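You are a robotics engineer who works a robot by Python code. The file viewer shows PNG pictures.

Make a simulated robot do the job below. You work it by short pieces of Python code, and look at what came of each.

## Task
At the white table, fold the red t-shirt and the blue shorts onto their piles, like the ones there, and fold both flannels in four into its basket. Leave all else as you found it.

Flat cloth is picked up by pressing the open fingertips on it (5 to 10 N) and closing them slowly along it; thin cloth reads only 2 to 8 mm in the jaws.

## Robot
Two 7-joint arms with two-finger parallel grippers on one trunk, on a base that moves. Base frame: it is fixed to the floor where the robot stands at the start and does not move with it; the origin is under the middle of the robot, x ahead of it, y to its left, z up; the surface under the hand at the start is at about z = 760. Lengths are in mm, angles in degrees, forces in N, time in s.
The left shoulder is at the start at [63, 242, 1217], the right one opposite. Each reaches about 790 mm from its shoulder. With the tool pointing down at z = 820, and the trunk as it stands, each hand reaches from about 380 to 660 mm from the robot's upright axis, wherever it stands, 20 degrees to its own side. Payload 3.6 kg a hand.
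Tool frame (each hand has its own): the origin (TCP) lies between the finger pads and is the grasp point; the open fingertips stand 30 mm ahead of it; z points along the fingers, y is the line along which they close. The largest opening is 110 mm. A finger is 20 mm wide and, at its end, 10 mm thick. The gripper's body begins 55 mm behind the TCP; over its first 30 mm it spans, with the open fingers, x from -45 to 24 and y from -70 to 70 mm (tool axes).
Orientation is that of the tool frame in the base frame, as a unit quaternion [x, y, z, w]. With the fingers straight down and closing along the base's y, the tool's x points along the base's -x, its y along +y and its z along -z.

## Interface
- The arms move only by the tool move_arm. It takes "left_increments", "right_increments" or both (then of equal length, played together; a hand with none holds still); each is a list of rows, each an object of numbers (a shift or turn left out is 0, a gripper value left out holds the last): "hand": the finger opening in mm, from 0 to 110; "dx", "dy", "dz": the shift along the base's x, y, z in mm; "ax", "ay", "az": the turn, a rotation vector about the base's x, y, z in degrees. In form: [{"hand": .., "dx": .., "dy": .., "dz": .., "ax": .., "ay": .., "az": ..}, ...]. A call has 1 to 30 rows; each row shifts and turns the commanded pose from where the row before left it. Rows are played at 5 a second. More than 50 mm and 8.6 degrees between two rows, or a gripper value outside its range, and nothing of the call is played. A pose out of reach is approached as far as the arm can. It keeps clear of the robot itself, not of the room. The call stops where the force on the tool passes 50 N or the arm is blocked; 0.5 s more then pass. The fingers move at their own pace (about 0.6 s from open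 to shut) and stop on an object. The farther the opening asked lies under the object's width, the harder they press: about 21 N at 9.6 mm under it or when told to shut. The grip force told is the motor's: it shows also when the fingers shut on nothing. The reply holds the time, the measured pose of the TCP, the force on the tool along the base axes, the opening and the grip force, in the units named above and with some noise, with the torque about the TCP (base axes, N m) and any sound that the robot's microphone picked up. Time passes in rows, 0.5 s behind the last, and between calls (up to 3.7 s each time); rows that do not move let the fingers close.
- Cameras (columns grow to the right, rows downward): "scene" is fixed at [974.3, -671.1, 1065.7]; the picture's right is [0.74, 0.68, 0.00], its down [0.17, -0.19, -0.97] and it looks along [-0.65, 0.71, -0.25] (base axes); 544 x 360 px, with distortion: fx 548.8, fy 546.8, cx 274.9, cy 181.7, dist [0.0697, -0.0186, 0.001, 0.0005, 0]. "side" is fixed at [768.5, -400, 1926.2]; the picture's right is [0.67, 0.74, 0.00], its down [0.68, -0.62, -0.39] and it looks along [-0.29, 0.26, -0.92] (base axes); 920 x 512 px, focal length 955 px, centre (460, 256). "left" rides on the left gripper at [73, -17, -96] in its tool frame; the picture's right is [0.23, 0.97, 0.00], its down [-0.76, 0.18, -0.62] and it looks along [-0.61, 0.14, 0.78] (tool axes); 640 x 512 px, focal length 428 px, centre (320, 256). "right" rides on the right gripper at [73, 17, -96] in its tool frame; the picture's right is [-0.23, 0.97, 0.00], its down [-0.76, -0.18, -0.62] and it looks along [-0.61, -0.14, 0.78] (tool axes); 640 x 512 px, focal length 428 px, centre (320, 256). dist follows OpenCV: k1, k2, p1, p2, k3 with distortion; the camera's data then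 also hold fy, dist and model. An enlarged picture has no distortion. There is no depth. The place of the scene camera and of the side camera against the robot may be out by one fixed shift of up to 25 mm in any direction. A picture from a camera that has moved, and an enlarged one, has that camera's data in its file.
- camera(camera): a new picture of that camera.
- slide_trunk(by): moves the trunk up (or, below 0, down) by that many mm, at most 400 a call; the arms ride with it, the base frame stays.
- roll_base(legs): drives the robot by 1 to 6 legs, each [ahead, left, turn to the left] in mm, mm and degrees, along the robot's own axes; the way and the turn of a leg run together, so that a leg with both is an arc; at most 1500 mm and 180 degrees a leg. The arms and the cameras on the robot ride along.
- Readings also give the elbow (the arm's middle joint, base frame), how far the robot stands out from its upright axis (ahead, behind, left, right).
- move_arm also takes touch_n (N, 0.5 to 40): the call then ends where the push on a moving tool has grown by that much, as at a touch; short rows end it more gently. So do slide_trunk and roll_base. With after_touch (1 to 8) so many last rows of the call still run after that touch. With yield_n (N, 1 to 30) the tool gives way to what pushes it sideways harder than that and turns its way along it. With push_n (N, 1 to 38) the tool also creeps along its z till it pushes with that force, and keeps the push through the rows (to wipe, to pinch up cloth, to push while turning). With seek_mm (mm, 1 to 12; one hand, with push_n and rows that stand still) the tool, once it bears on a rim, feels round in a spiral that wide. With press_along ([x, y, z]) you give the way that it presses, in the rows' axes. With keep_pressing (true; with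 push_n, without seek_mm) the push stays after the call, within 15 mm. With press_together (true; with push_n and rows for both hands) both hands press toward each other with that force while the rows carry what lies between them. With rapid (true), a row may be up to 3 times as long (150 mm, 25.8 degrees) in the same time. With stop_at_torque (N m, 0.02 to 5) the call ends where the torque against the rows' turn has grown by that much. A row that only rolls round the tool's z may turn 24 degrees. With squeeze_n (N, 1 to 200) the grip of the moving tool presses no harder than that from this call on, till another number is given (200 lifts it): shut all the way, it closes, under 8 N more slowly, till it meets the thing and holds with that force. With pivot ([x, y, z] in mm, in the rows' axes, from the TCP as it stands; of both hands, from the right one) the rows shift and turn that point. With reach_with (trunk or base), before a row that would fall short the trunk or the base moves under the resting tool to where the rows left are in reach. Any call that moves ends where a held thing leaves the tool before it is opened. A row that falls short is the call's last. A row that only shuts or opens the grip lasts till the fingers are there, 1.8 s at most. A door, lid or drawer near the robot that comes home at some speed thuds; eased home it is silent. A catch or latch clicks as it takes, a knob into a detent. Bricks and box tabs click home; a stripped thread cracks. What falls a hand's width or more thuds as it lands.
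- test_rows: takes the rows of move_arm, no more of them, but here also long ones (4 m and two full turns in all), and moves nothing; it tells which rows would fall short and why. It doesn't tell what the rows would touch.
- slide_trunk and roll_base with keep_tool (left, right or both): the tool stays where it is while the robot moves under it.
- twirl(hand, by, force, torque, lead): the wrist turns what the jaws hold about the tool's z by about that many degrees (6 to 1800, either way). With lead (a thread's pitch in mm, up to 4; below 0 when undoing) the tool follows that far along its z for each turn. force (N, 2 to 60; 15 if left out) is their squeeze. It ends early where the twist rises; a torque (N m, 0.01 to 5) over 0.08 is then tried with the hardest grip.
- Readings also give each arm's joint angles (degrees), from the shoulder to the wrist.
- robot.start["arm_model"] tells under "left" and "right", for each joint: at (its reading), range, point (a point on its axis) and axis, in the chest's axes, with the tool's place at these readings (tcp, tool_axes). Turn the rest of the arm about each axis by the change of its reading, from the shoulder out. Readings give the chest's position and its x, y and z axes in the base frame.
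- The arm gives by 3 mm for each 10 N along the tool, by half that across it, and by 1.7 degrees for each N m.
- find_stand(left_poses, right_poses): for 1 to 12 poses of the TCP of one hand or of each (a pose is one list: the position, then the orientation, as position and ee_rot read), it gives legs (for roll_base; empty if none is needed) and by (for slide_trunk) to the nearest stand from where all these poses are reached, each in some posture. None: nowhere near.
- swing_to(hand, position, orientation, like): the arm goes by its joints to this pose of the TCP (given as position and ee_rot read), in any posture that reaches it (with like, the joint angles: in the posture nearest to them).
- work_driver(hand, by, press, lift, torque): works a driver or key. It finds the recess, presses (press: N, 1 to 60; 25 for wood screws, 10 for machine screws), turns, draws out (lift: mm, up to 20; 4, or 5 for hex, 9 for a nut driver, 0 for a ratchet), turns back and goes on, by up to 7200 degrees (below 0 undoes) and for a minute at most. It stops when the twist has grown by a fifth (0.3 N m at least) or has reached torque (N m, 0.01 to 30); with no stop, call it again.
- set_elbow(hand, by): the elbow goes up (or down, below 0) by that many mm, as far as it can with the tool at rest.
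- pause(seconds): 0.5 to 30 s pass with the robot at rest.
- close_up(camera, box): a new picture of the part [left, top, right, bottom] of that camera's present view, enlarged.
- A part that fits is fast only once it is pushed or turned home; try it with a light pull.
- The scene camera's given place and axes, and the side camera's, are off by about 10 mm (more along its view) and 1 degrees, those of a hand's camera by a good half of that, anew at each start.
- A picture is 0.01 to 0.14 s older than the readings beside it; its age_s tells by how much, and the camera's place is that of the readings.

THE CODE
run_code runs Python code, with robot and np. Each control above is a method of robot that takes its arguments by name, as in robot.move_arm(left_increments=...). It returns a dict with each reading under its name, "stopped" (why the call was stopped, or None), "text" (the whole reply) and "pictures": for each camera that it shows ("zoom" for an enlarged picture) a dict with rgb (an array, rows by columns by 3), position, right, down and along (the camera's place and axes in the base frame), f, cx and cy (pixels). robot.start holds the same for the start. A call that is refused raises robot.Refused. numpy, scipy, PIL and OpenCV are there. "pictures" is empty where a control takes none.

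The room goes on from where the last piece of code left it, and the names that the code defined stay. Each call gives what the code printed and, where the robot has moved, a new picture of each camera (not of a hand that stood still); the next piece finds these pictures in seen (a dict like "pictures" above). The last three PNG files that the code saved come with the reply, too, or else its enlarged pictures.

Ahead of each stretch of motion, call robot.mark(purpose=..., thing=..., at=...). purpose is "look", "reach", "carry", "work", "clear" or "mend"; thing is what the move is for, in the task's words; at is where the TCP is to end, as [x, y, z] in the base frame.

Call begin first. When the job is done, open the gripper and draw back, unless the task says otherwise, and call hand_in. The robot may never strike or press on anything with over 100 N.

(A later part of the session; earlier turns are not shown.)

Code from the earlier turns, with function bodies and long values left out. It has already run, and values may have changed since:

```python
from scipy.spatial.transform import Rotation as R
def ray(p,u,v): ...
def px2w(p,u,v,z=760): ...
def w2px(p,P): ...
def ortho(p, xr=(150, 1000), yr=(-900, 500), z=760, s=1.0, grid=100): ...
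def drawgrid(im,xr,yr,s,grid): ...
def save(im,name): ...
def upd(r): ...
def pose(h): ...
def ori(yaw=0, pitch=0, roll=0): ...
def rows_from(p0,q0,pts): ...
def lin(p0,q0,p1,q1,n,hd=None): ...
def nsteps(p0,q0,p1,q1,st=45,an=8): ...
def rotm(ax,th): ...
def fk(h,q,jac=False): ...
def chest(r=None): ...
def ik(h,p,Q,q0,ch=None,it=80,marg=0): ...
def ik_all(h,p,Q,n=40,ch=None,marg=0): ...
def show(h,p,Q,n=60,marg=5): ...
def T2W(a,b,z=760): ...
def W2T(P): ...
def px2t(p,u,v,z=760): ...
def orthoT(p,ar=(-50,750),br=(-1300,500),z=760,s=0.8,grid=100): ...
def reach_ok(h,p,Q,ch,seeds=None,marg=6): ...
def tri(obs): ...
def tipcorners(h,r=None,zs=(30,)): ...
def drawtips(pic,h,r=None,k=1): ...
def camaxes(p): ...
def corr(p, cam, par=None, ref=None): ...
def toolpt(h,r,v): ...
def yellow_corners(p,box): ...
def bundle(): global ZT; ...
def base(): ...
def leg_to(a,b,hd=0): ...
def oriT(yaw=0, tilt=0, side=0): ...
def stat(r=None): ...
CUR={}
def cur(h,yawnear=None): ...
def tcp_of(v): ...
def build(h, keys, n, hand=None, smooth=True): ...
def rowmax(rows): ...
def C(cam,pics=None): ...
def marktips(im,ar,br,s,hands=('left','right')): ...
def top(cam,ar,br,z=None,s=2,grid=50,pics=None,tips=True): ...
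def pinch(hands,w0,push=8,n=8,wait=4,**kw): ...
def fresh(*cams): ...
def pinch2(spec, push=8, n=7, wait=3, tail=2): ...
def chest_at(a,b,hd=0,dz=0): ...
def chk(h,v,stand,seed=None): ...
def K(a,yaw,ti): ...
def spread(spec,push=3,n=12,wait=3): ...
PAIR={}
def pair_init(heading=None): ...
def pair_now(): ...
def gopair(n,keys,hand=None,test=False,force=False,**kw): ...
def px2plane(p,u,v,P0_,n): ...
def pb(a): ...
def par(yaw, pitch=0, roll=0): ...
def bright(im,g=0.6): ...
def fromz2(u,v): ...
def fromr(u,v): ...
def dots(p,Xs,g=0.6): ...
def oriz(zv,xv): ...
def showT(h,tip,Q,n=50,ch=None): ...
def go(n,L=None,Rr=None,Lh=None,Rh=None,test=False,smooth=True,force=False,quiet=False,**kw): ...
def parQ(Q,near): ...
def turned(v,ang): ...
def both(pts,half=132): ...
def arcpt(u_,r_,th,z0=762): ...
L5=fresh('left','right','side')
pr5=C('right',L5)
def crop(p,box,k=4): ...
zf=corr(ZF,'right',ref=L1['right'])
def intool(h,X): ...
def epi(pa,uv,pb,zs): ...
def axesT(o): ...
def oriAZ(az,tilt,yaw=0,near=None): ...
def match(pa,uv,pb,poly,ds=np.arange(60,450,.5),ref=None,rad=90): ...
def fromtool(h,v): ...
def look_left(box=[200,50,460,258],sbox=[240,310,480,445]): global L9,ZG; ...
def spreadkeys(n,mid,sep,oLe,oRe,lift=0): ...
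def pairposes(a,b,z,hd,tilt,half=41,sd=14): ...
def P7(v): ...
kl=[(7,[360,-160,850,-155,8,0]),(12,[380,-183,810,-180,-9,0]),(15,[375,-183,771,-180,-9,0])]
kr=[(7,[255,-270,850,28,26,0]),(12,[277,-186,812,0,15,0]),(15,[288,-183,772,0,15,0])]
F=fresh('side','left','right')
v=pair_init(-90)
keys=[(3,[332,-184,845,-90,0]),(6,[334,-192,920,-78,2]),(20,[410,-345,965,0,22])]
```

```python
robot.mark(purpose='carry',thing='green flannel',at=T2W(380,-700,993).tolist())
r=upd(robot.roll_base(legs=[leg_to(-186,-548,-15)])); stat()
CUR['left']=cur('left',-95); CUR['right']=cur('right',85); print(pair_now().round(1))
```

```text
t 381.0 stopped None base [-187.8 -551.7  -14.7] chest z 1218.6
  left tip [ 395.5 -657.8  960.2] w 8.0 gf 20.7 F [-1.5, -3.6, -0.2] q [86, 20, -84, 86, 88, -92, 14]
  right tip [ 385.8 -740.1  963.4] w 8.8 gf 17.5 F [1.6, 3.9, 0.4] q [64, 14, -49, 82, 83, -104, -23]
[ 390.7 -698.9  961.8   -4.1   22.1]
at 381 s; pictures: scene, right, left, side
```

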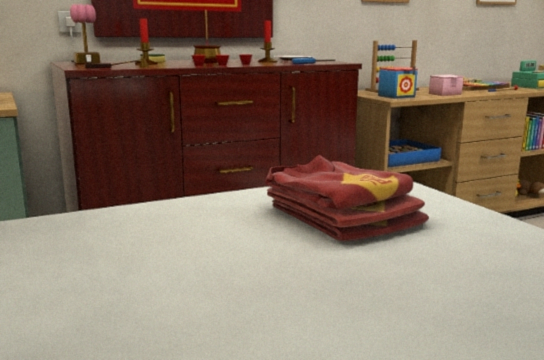

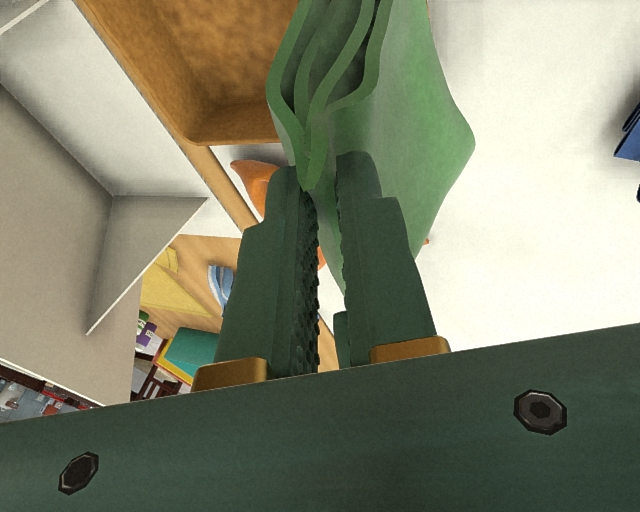

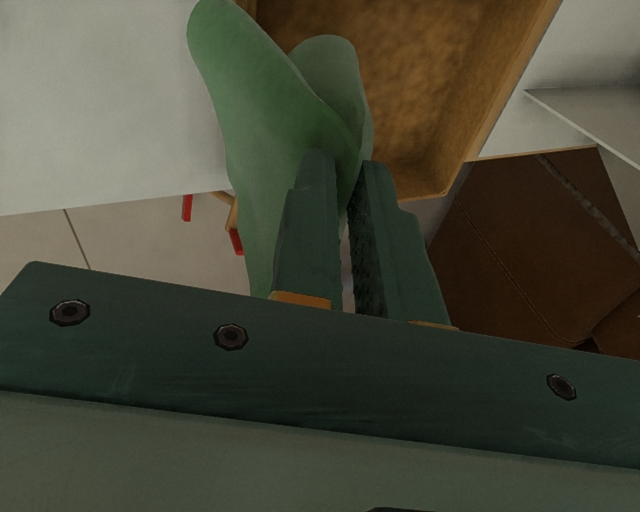

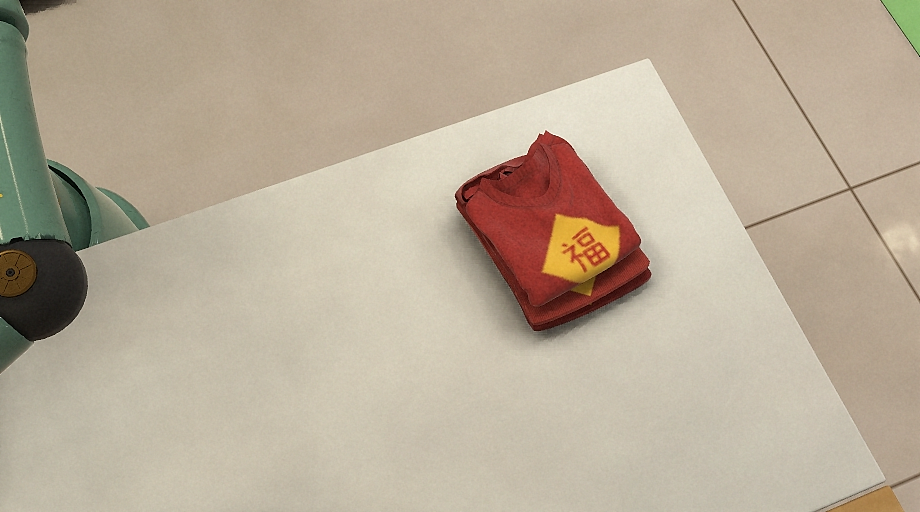

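```python
L10=fresh('left','right'); fl=C('left',L10); fr=C('right',L10)
for nm,o in dict(rimFL=[(zf,(402,333)),(pr5,(84,207)),(fr,(191,145))],rimFR=[(zf,(311,467)),(fl,(447,196))],nearLow=[(fr,(473,143)),(fl,(205,8))]).items():
    X,res=tri(o); print(nm,W2T(X).round(1),res.round(1))
print([W2T(np.array(q['position'])).round() for q in (fl,fr)])
a=top('left',(350,660),(-900,-590),z=815,s=2,pics=L10,tips=False); b=top('right',(350,660),(-900,-590),z=815,s=2,pics=L10,tips=False); c=top('right',(350,660),(-900,-590),z=815,s=2,pics=L5,tips=False)
d=orthoT(zf,(350,660),(-900,-590),815,2,50); e=top('left',(350,660),(-900,-590),z=762,s=2,pics=L10,tips=False); f_=top('right',(350,660),(-900,-590),z=762,s=2,pics=L5,tips=False)
save(np.vstack([np.hstack([a,b,c]),np.hstack([d,e,f_])]),'a.png')
```

```text
rimFL [ 592.1 -638.8  818.3] [0.5 1.9 1.7]
rimFR [ 588.  -814.9  828.1] [1. 1.]
nearLow [ 364.9 -649.4  842.8] [5.9 5.9]
[array([ 339., -563., 1061.]), array([ 330., -828., 1045.])]
at 382 s; pictures: a.png
```

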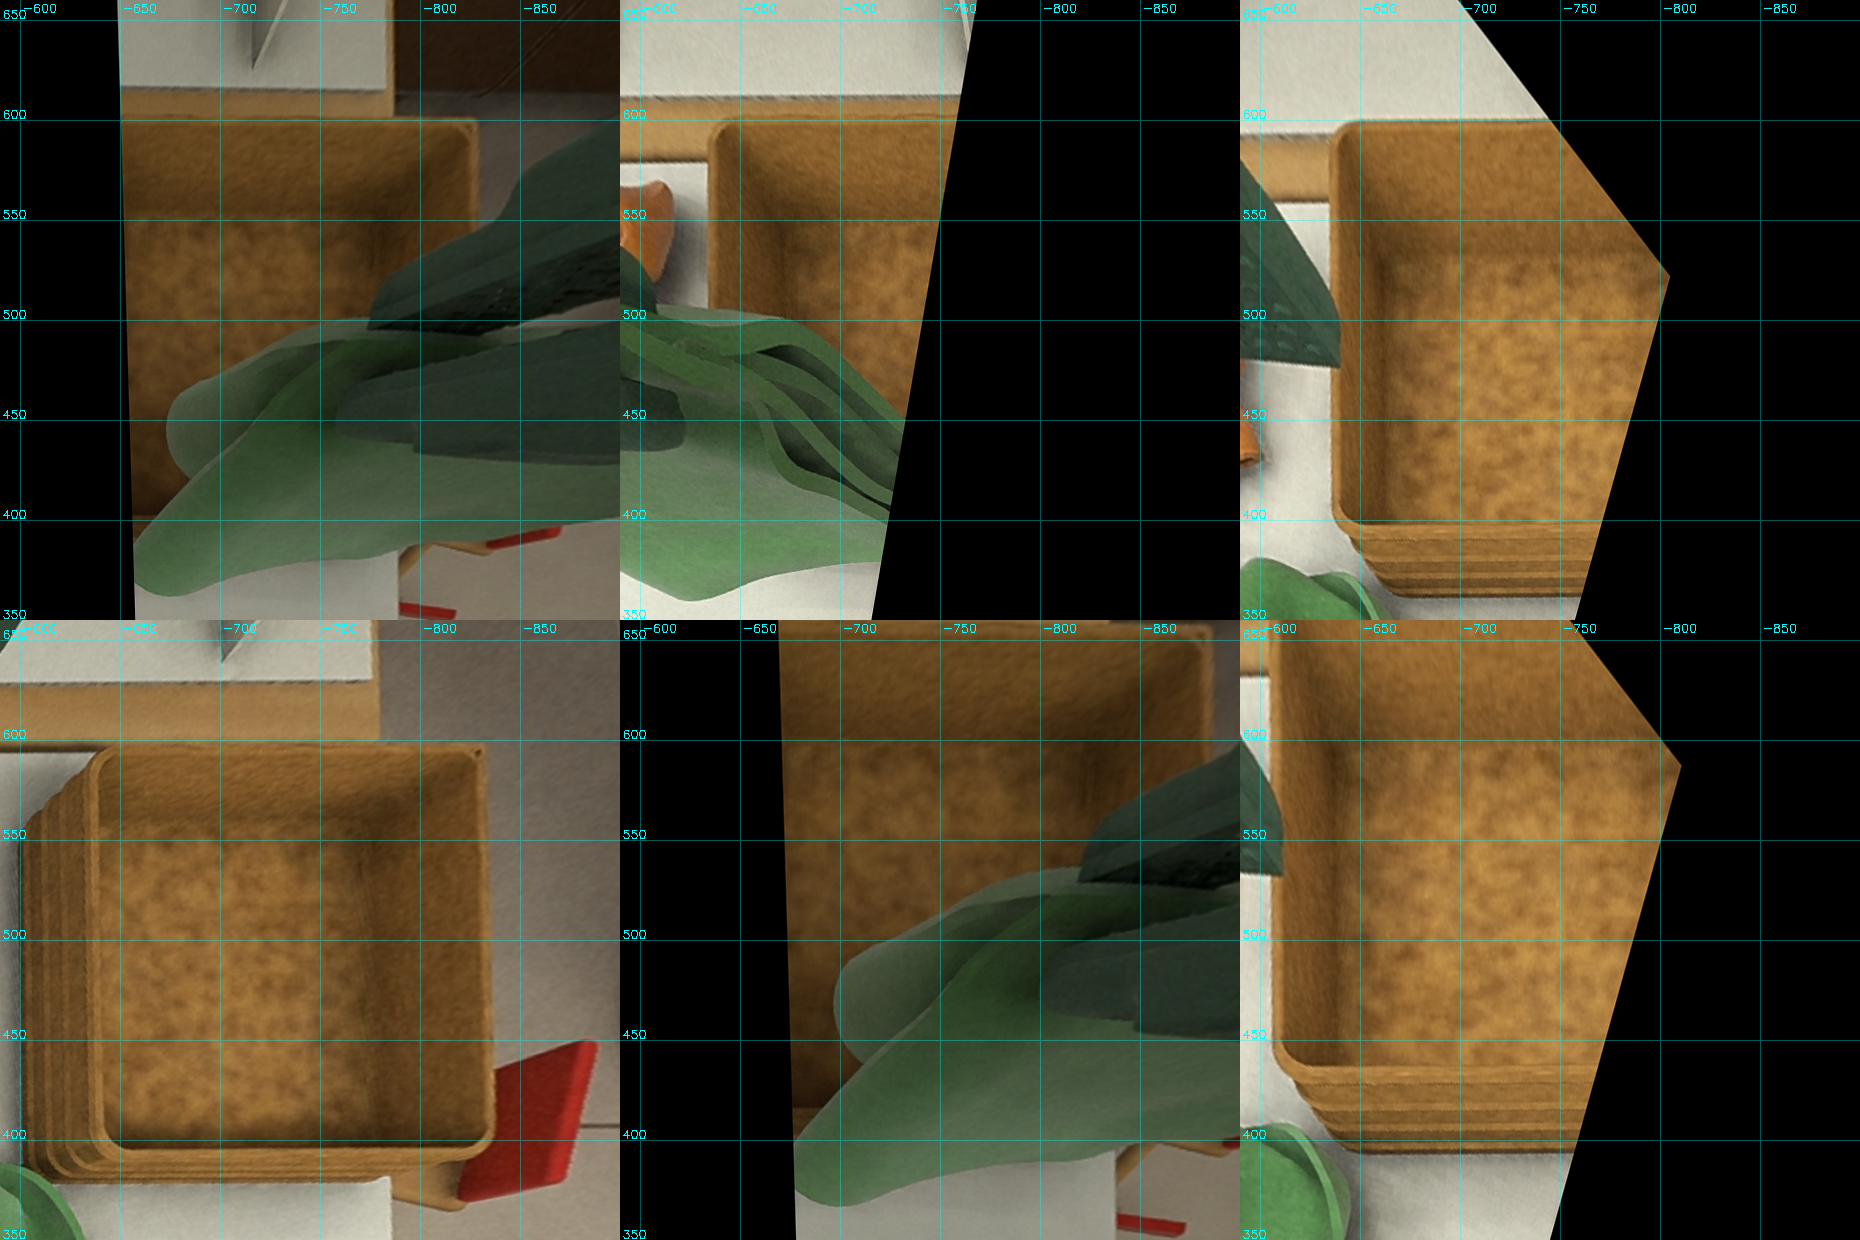

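```python
for h,s in (('left',1),('right',-1)):
    o=PAIR[h][0].copy(); o[1]-=s*0.8; PAIR[h]=(o,PAIR[h][1])
keys=[(7,[548,-733,935,-2,48]),(9,[562,-733,892,-1,52]),(11,[548,-733,864,-1,50]),(16,[495,-733,827,-1,38]),(21,[444,-733,791,-1,23])]
gopair(21,keys,test=True)
```

```text
test {'left_increments': (np.float64(31.9), np.float64(4.9)), 'right_increments': (np.float64(31.9), np.float64(4.7))} right hand would fall short: row 9 (row 9: the arm is stretched; short by 13.0 mm and 1.0 degrees; another posture of the arm reaches the last pose; with reach_with the robot looks for a place from which the rows are in reach)
at 382 s; pictures: scene, side
```

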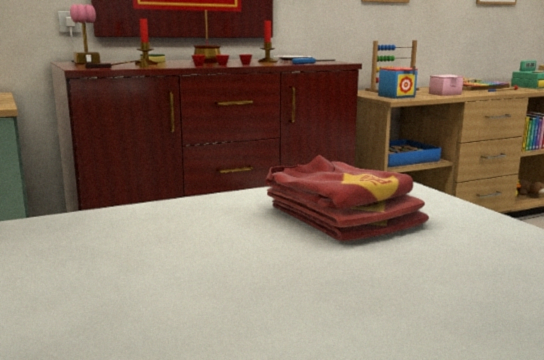

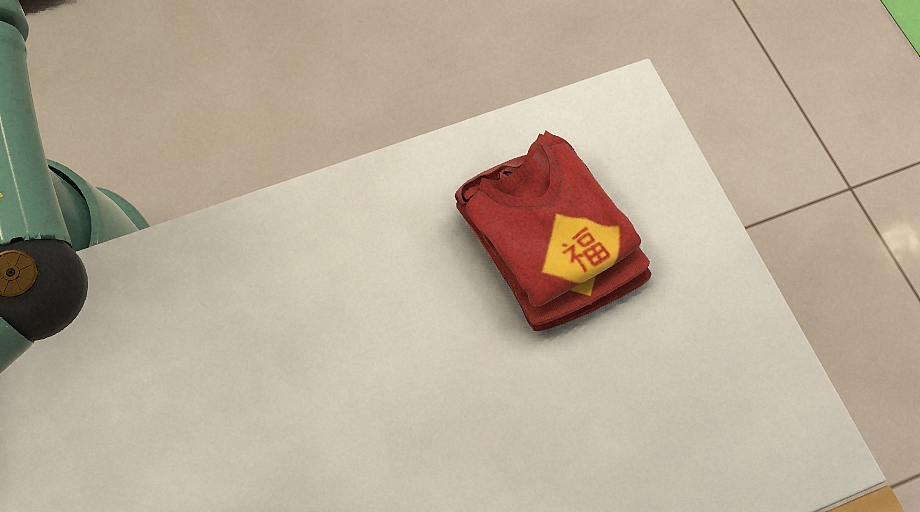

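```python
for far,tl,hd,b_ in ((556,58,-6,-730),(552,58,-4,-731),(558,62,-5,-730)):
    keys=[(7,[far-14,b_,935,hd,tl-6]),(9,[far,b_,892,hd,tl]),(11,[far-13,b_,864,hd,tl-3]),(16,[492,-732,827,-3,42]),(21,[444,-733,791,-2,25])]
    gopair(21,keys,test=True)
```

```text
test {'left_increments': (np.float64(30.6), np.float64(5.1)), 'right_increments': (np.float64(29.6), np.float64(4.9))} every row is in reach
test {'left_increments': (np.float64(29.4), np.float64(5.1)), 'right_increments': (np.float64(29.2), np.float64(5.0))} every row is in reach
test {'left_increments': (np.float64(30.5), np.float64(6.1)), 'right_increments': (np.float64(29.9), np.float64(5.9))} every row is in reach
at 382 s; pictures: scene, side
```

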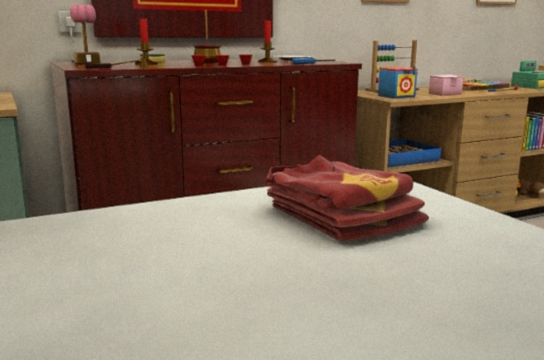

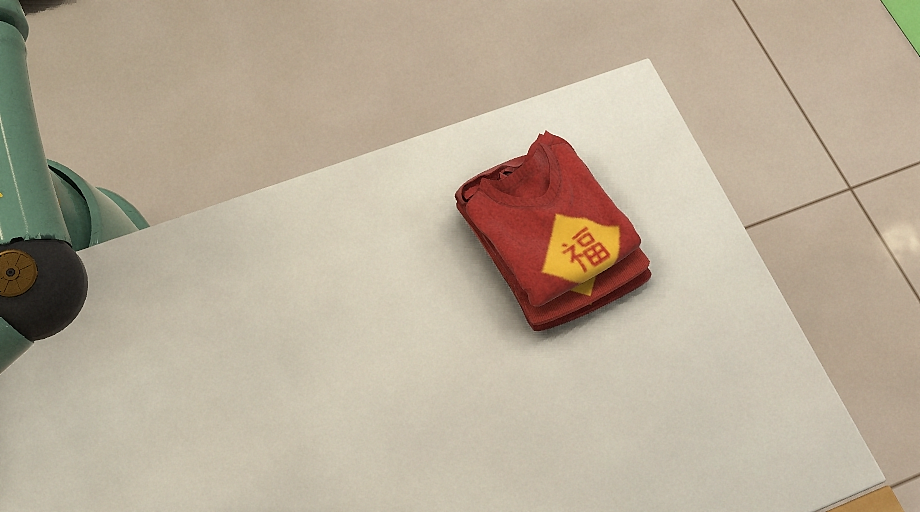

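```python
far,tl,hd,b_=556,58,-5,-731
keys=[(7,[far-14,b_,935,hd,tl-6]),(9,[far,b_,892,hd,tl]),(11,[far-13,b_,864,hd,tl-3]),(16,[492,-732,828,-3,42]),(21,[445,-733,793,-2,25])]
robot.mark(purpose='carry',thing='green flannel',at=T2W(432,-733,820).tolist())
r=gopair(21,keys)
```

```text
t 387.2 stopped None base [-187.8 -551.7  -14.7] chest z 1218.7
  left tip [ 448.1 -693.3  791. ] w 7.2 gf 18.6 F [0.1, -0.3, 0.2] q [70, 0, -84, 44, 65, -64, -8]
  right tip [ 441.1 -774.2  795.4] w 8.0 gf 15.7 F [0.2, 1.0, 0.3] q [61, 3, -48, 39, 69, -66, -67]
  > left joints allow a turn about the tool's z of: [170.0, -190.0] | right joints allow a turn about the tool's z of: [250.0, -100.0]
at 387 s; pictures: scene, right, left, side
```

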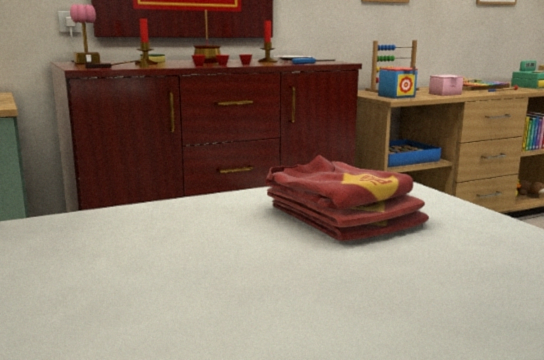

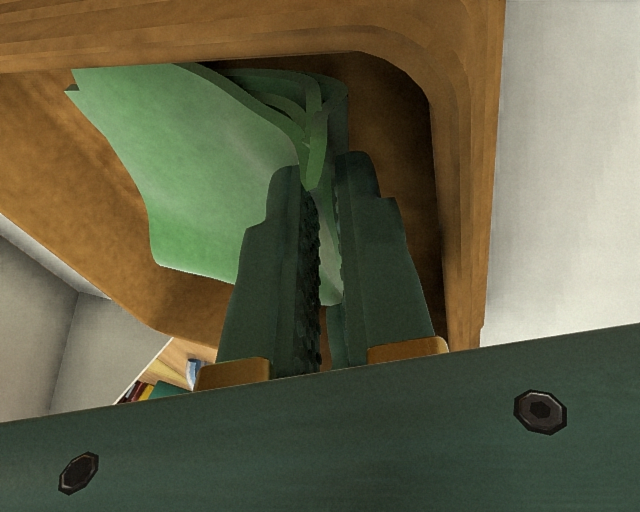

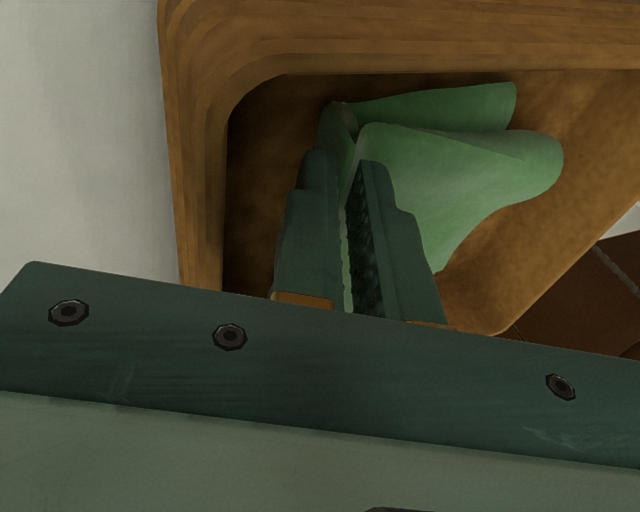

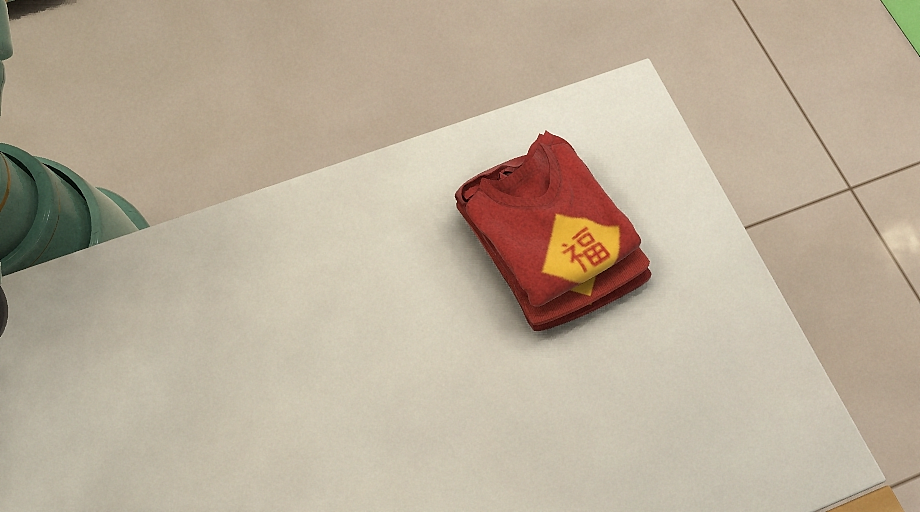

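```python
L11=fresh('left','right'); fl=C('left',L11); fr=C('right',L11)
z=robot.close_up(camera='left',box=[290,50,600,298])['pictures']['zoom']; save(bright(z['rgb']),'b.png')
z=robot.close_up(camera='right',box=[50,40,380,304])['pictures']['zoom']; save(z['rgb'],'c.png')
print([W2T(np.array(q['position'])).round() for q in (fl,fr)])
print('lowL',W2T(px2w(fl,516,83,766)).round(),W2T(px2w(fl,345,102,766)).round())
X,res=tri([(fl,(548,135)),(fr,(157,263))]); print('upL',W2T(X).round(),res.round(1))
X,res=tri([(fl,(437,274)),(fr,(66,91))]); print('R',W2T(X).round(),res.round(1))
save(np.hstack([top('left',(390,620),(-850,-620),z=772,s=2.5,pics=L11),top('right',(390,620),(-850,-620),z=772,s=2.5,pics=L11)]),'a.png')
```

```text
[array([ 383., -601.,  889.]), array([ 386., -865.,  875.])]
lowL [ 538. -672.  766.] [ 459. -678.  766.]
upL [ 568. -693.  785.] [8.7 8.7]
R [ 553. -797.  775.] [1.4 1.4]
at 387 s; pictures: b.png, c.png, a.png
```

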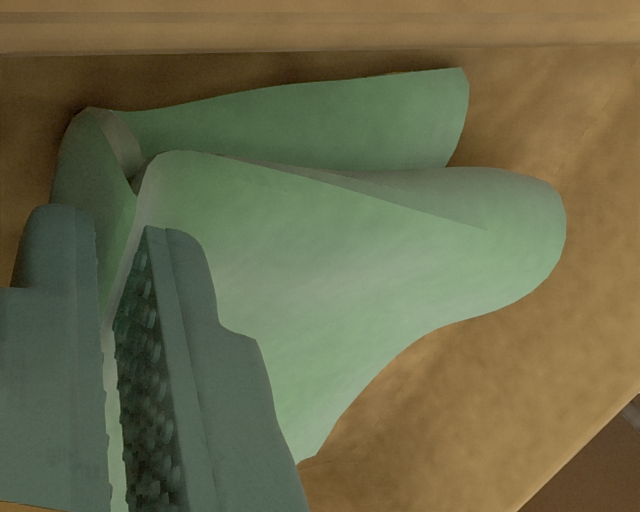

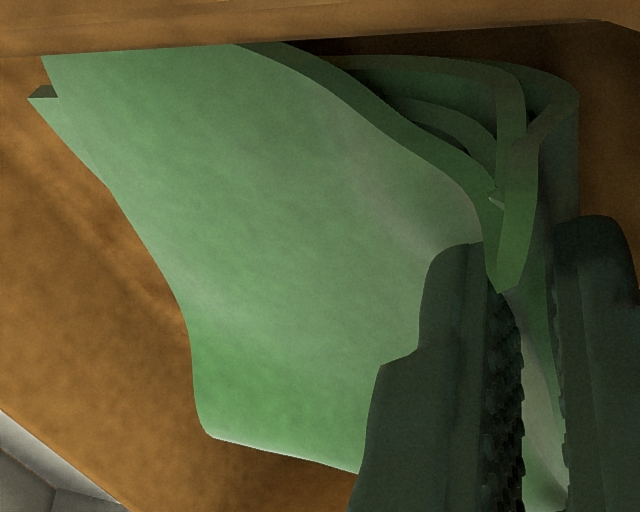

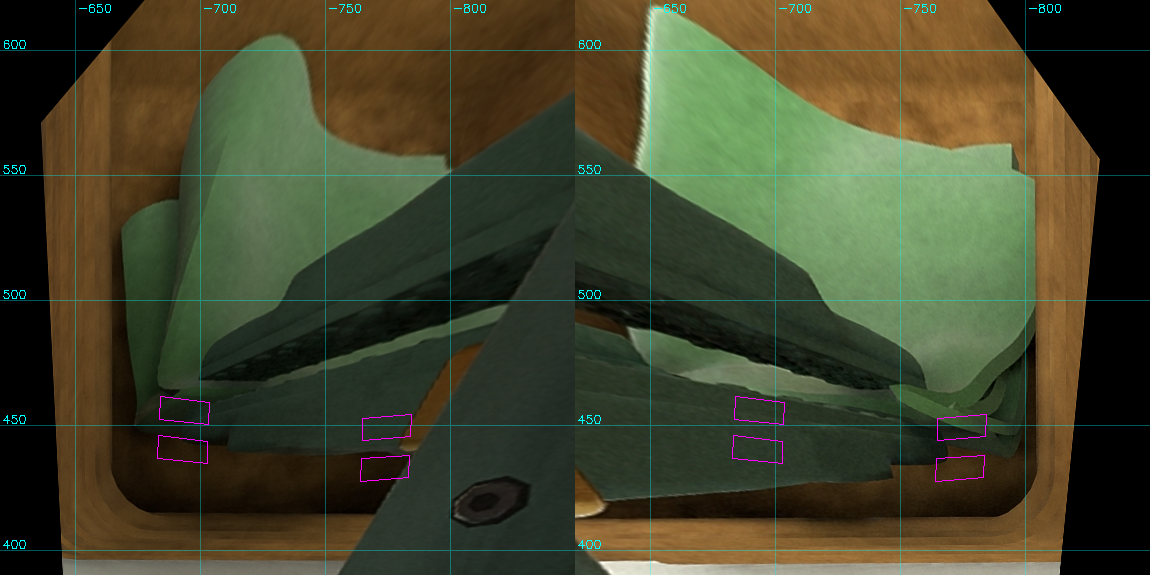

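```python
robot.mark(purpose='clear',thing='green flannel',at=T2W(410,-730,900).tolist())
keys=[(2,[443,-733,790,-2,26]),(4,[444,-733,791,-2,26]),(6,[439,-733,802,-2,26]),(8,[430,-733,830,-2,26]),(10,[420,-730,875,-2,26])]
r=gopair(10,keys,hand=[(1,0),(2,0),(3,20),(4,24),(10,24)])
```

```text
t 390.1 stopped None base [-187.8 -551.7  -14.7] chest z 1218.1
  left tip [ 423.6 -688.2  873.3] w 24.0 gf 0.0 F [0.5, 0.0, -0.2] q [76, 10, -84, 69, 71, -82, 8]
  right tip [ 416.9 -770.5  877.1] w 24.0 gf 0.0 F [-0.1, 0.5, 0.6] q [59, 13, -48, 67, 72, -84, -46]
  > left joints allow a turn about the tool's z of: [180.0, -200.0] | right joints allow a turn about the tool's z of: [250.0, -120.0]
at 390 s; pictures: scene, right, left, side
```

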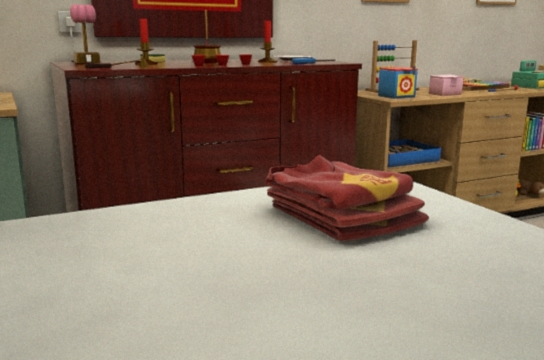

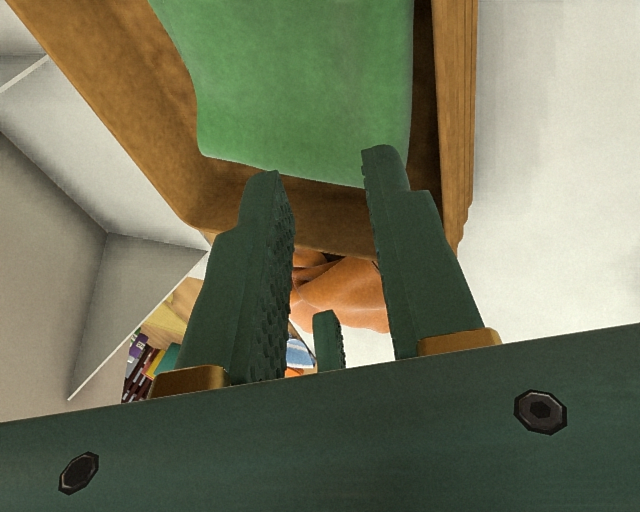

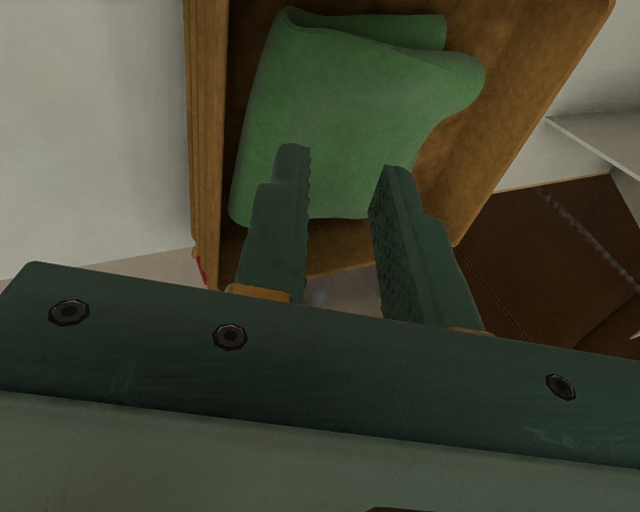

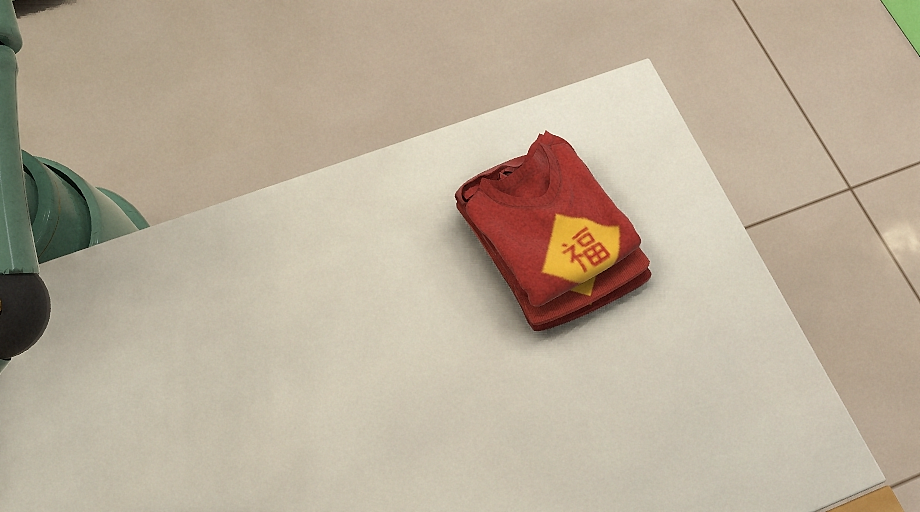

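```python
L12=fresh('left','right'); fl=C('left',L12); fr=C('right',L12)
X,res=tri([(fl,(478,60)),(fr,(202,155))]); print('upL',W2T(X).round(),res.round(1))
X,res=tri([(fl,(288,10)),(fr,(403,190))]); print('foldL',W2T(X).round(),res.round(1))
print('lowL',W2T(px2w(fl,444,15,766)).round())
save(np.hstack([top('left',(390,620),(-850,-620),z=778,s=2.5,pics=L12,tips=False),top('right',(390,620),(-850,-620),z=778,s=2.5,pics=L12,tips=False)]),'a.png')
z=robot.close_up(camera='left',box=[200,0,520,256])['pictures']['zoom']; save(bright(z['rgb']),'b.png')
```

```text
upL [ 564. -692.  785.] [5.1 5.1]
foldL [ 433. -667.  783.] [3.2 3.2]
lowL [ 537. -673.  766.]
at 390 s; pictures: a.png, b.png
```

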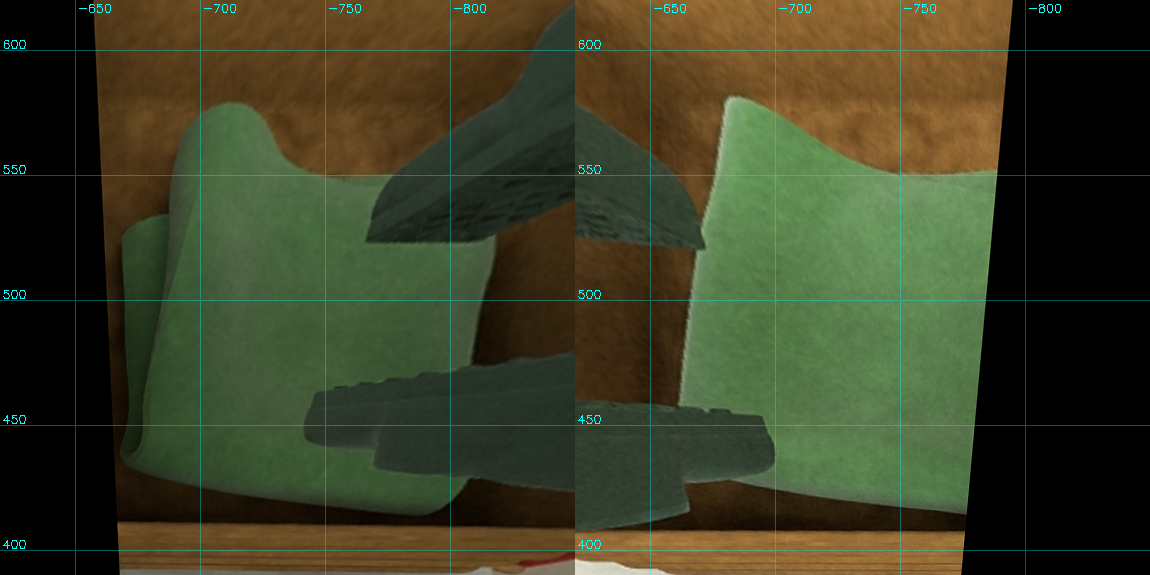

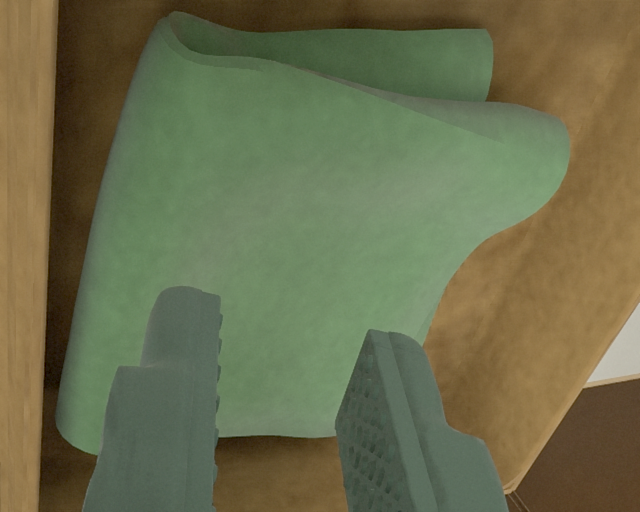

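```python
CUR['left']=cur('left',-92); CUR['right']=cur('right',88); print(CUR)
oO=parQ(R.from_euler('z',-17,degrees=True)*oriT(-90,6,0),-107); print(np.round(oO,1))
bis=np.array([0.956,-0.292]); ctr=np.array([419.7,-443.3])+bis*15
robot.mark(purpose='reach',thing='orange flannel',at=T2W(ctr[0],ctr[1],790).tolist())
r=go(10,L=[(5,[425,-550,875,-100,16,-4]),(10,[ctr[0]-3,ctr[1],800]+list(oO))],Lh=[(1,24),(7,44)])
F=fresh('left'); save(top('left',(380,540),(-530,-370),z=761,s=4,grid=20,pics=F),'a.png')
```

```text
{'left': array([ 423.6, -688.2,  873.3,  -92.1,   25.3,   -9.6]), 'right': array([ 416.9, -770.5,  877.1,   88.1,   26.1,   14.5])}
[-106.9    5.7   -1.8]
t 393.1 stopped None base [-187.8 -551.7  -14.7] chest z 1218.3
  left tip [ 431.7 -448.6  801.3] w 44.0 gf 0.1 F [0.4, 0.2, -0.3] q [70, 36, -81, 71, 92, -84, -31]
  right tip [ 416.8 -770.1  876.6] w 24.0 gf 0.0 F [0.1, -0.1, 0.4] q [59, 12, -48, 67, 72, -83, -47]
  > left joints allow a turn about the tool's z of: [140.0, -200.0]
at 393 s; pictures: scene, left, side, a.png
```

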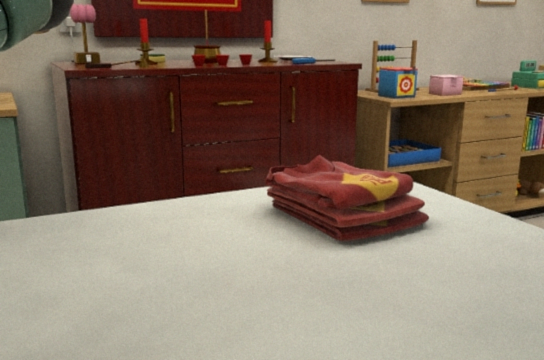

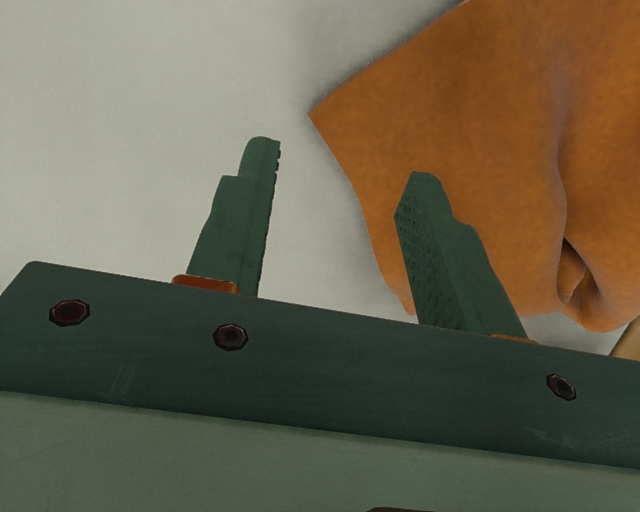

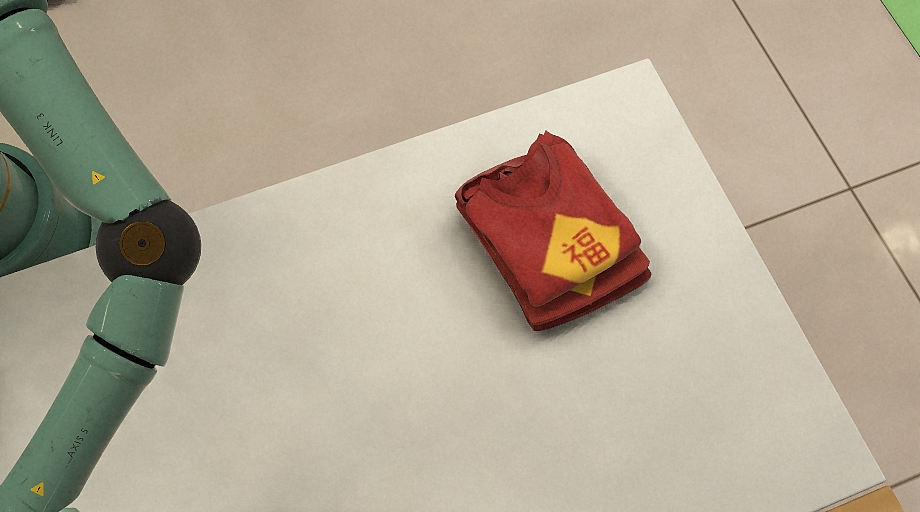

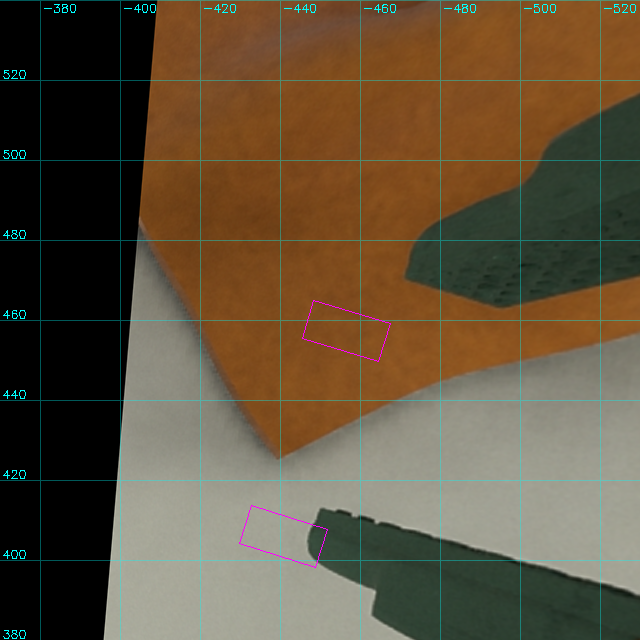

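```python
ctr=np.array([425.5,-440.])+bis*15.5
r=go(4,L=[(4,[ctr[0],ctr[1],763]+list(oO))],quiet=True)
r=pinch2({'left':(44,(0,0))},push=7,n=7,wait=4)
z=robot.close_up(camera='left',box=[220,60,480,268])['pictures']['zoom']; save(bright(z['rgb']),'a.png')
```

```text
t 399.3 stopped None base [-187.8 -551.7  -14.7] chest z 1218.3
  left tip [ 442.1 -445.5  756.9] w 5.2 gf 12.9 F [1.6, -0.9, 7.1] q [66, 30, -80, 59, 89, -78, -38]
  right tip [ 416.4 -770.5  876.7] w 24.0 gf 0.0 F [-0.1, 0.1, 0.3] q [59, 12, -48, 67, 72, -83, -47]
  > left joints allow a turn about the tool's z of: [130.0, -210.0]
at 399 s; pictures: scene, left, side, a.png
```

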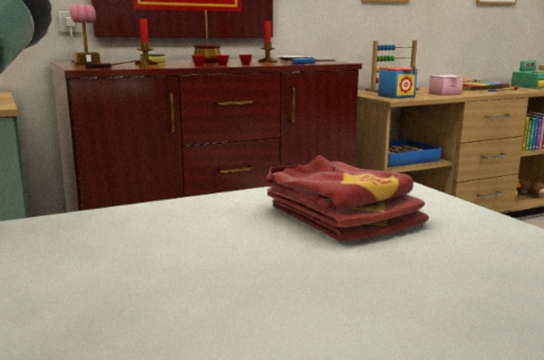

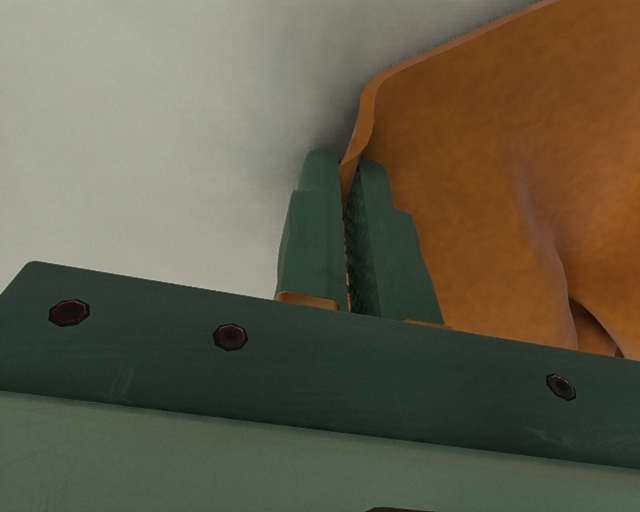

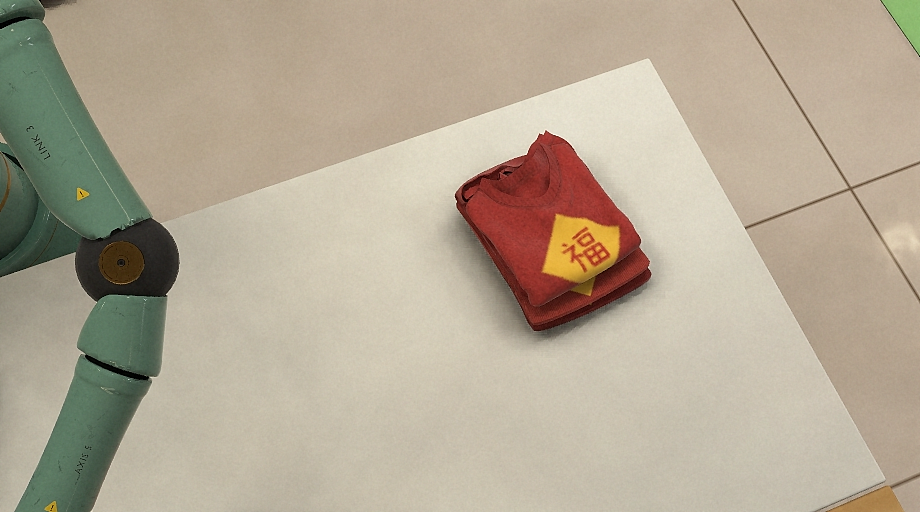

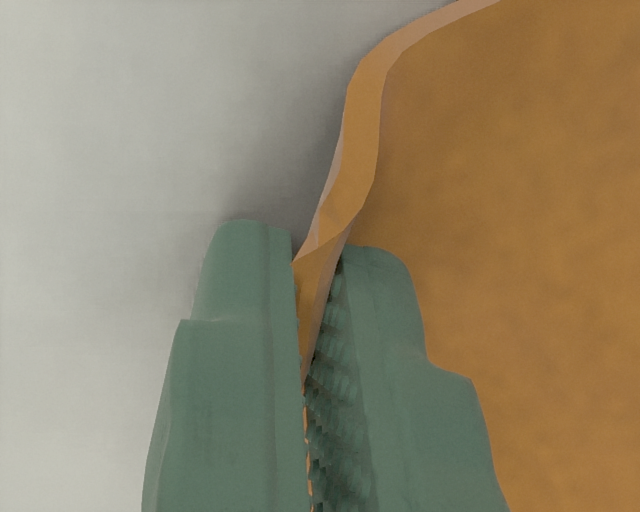

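```python
robot.mark(purpose='carry',thing='orange flannel',at=T2W(340,-535,1147).tolist())
oH=turned([-90,26,0],-14.7)
r=go(14,L=[(4,[438,-450,850,-107,8,-2]),(9,[405,-490,1000,-105,18,-4]),(14,[355,-540,1120]+list(oH))])
```

```text
t 402.6 stopped None base [-187.8 -551.7  -14.7] chest z 1218.2
  left tip [ 353.9 -539.3 1117.1] w 4.4 gf 21.0 F [0.2, -0.1, -0.3] q [104, 39, -80, 112, 114, -115, 19]
  right tip [ 416.8 -770.4  876.3] w 24.0 gf 0.1 F [-0.3, 0.2, 0.0] q [59, 12, -48, 67, 72, -83, -47]
  > left joints allow a turn about the tool's z of: [210.0, -160.0]
at 403 s; pictures: scene, left, side
```

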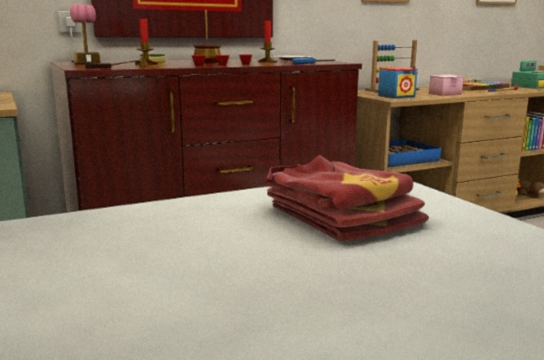

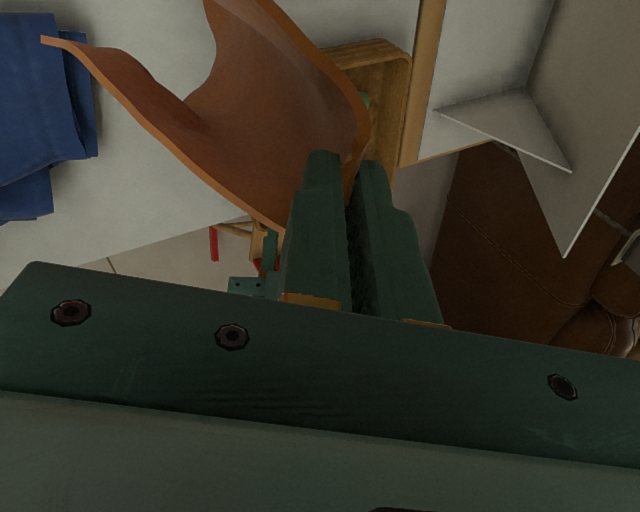

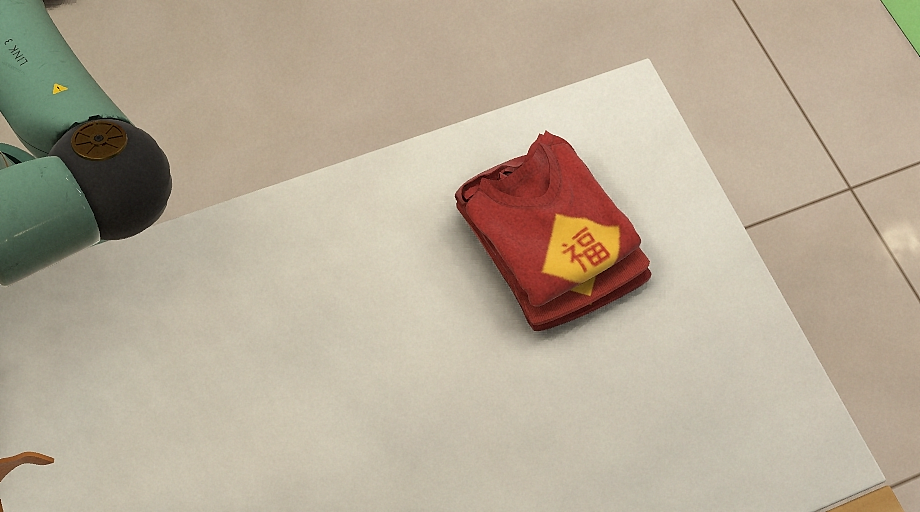

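```python
L13=fresh('left','right')
robot.mark(purpose='carry',thing='orange flannel',at=T2W(308,-75,1147).tolist())
r=upd(robot.roll_base(legs=[leg_to(-200,-225,0)])); stat()
CUR['left']=cur('left',-90); CUR['right']=cur('right',103); print(CUR)
robot.pause(seconds=1.0)
L14=fresh('left','right')
z=robot.close_up(camera='scene',box=[30,20,330,300])['pictures']['zoom']; save(z['rgb'],'a.png')
z2=robot.close_up(camera='side',box=[220,230,500,420])['pictures']['zoom']; save(z2['rgb'],'b.png')
ZG=(corr(z,'scene'),corr(z2,'side'),C('left',L14))
```

```text
t 409.5 stopped None base [-200.9 -223.3    0. ] chest z 1218.2
  left tip [ 321.8  -75.1 1116.9] w 4.4 gf 21.0 F [0.2, 0.2, -0.4] q [104, 39, -80, 112, 114, -114, 19]
  right tip [ 441.3 -282.1  876.7] w 24.0 gf 0.1 F [-0.5, 0.4, 0.5] q [59, 12, -48, 67, 72, -83, -47]
{'left': array([ 321.8,  -75.1, 1116.9,  -90.4,   26. ,   -0.3]), 'right': array([ 441.3, -282.1,  876.7,  102.2,   21.7,   20.7])}
at 411 s; pictures: scene, right, left, side, a.png, b.png
```

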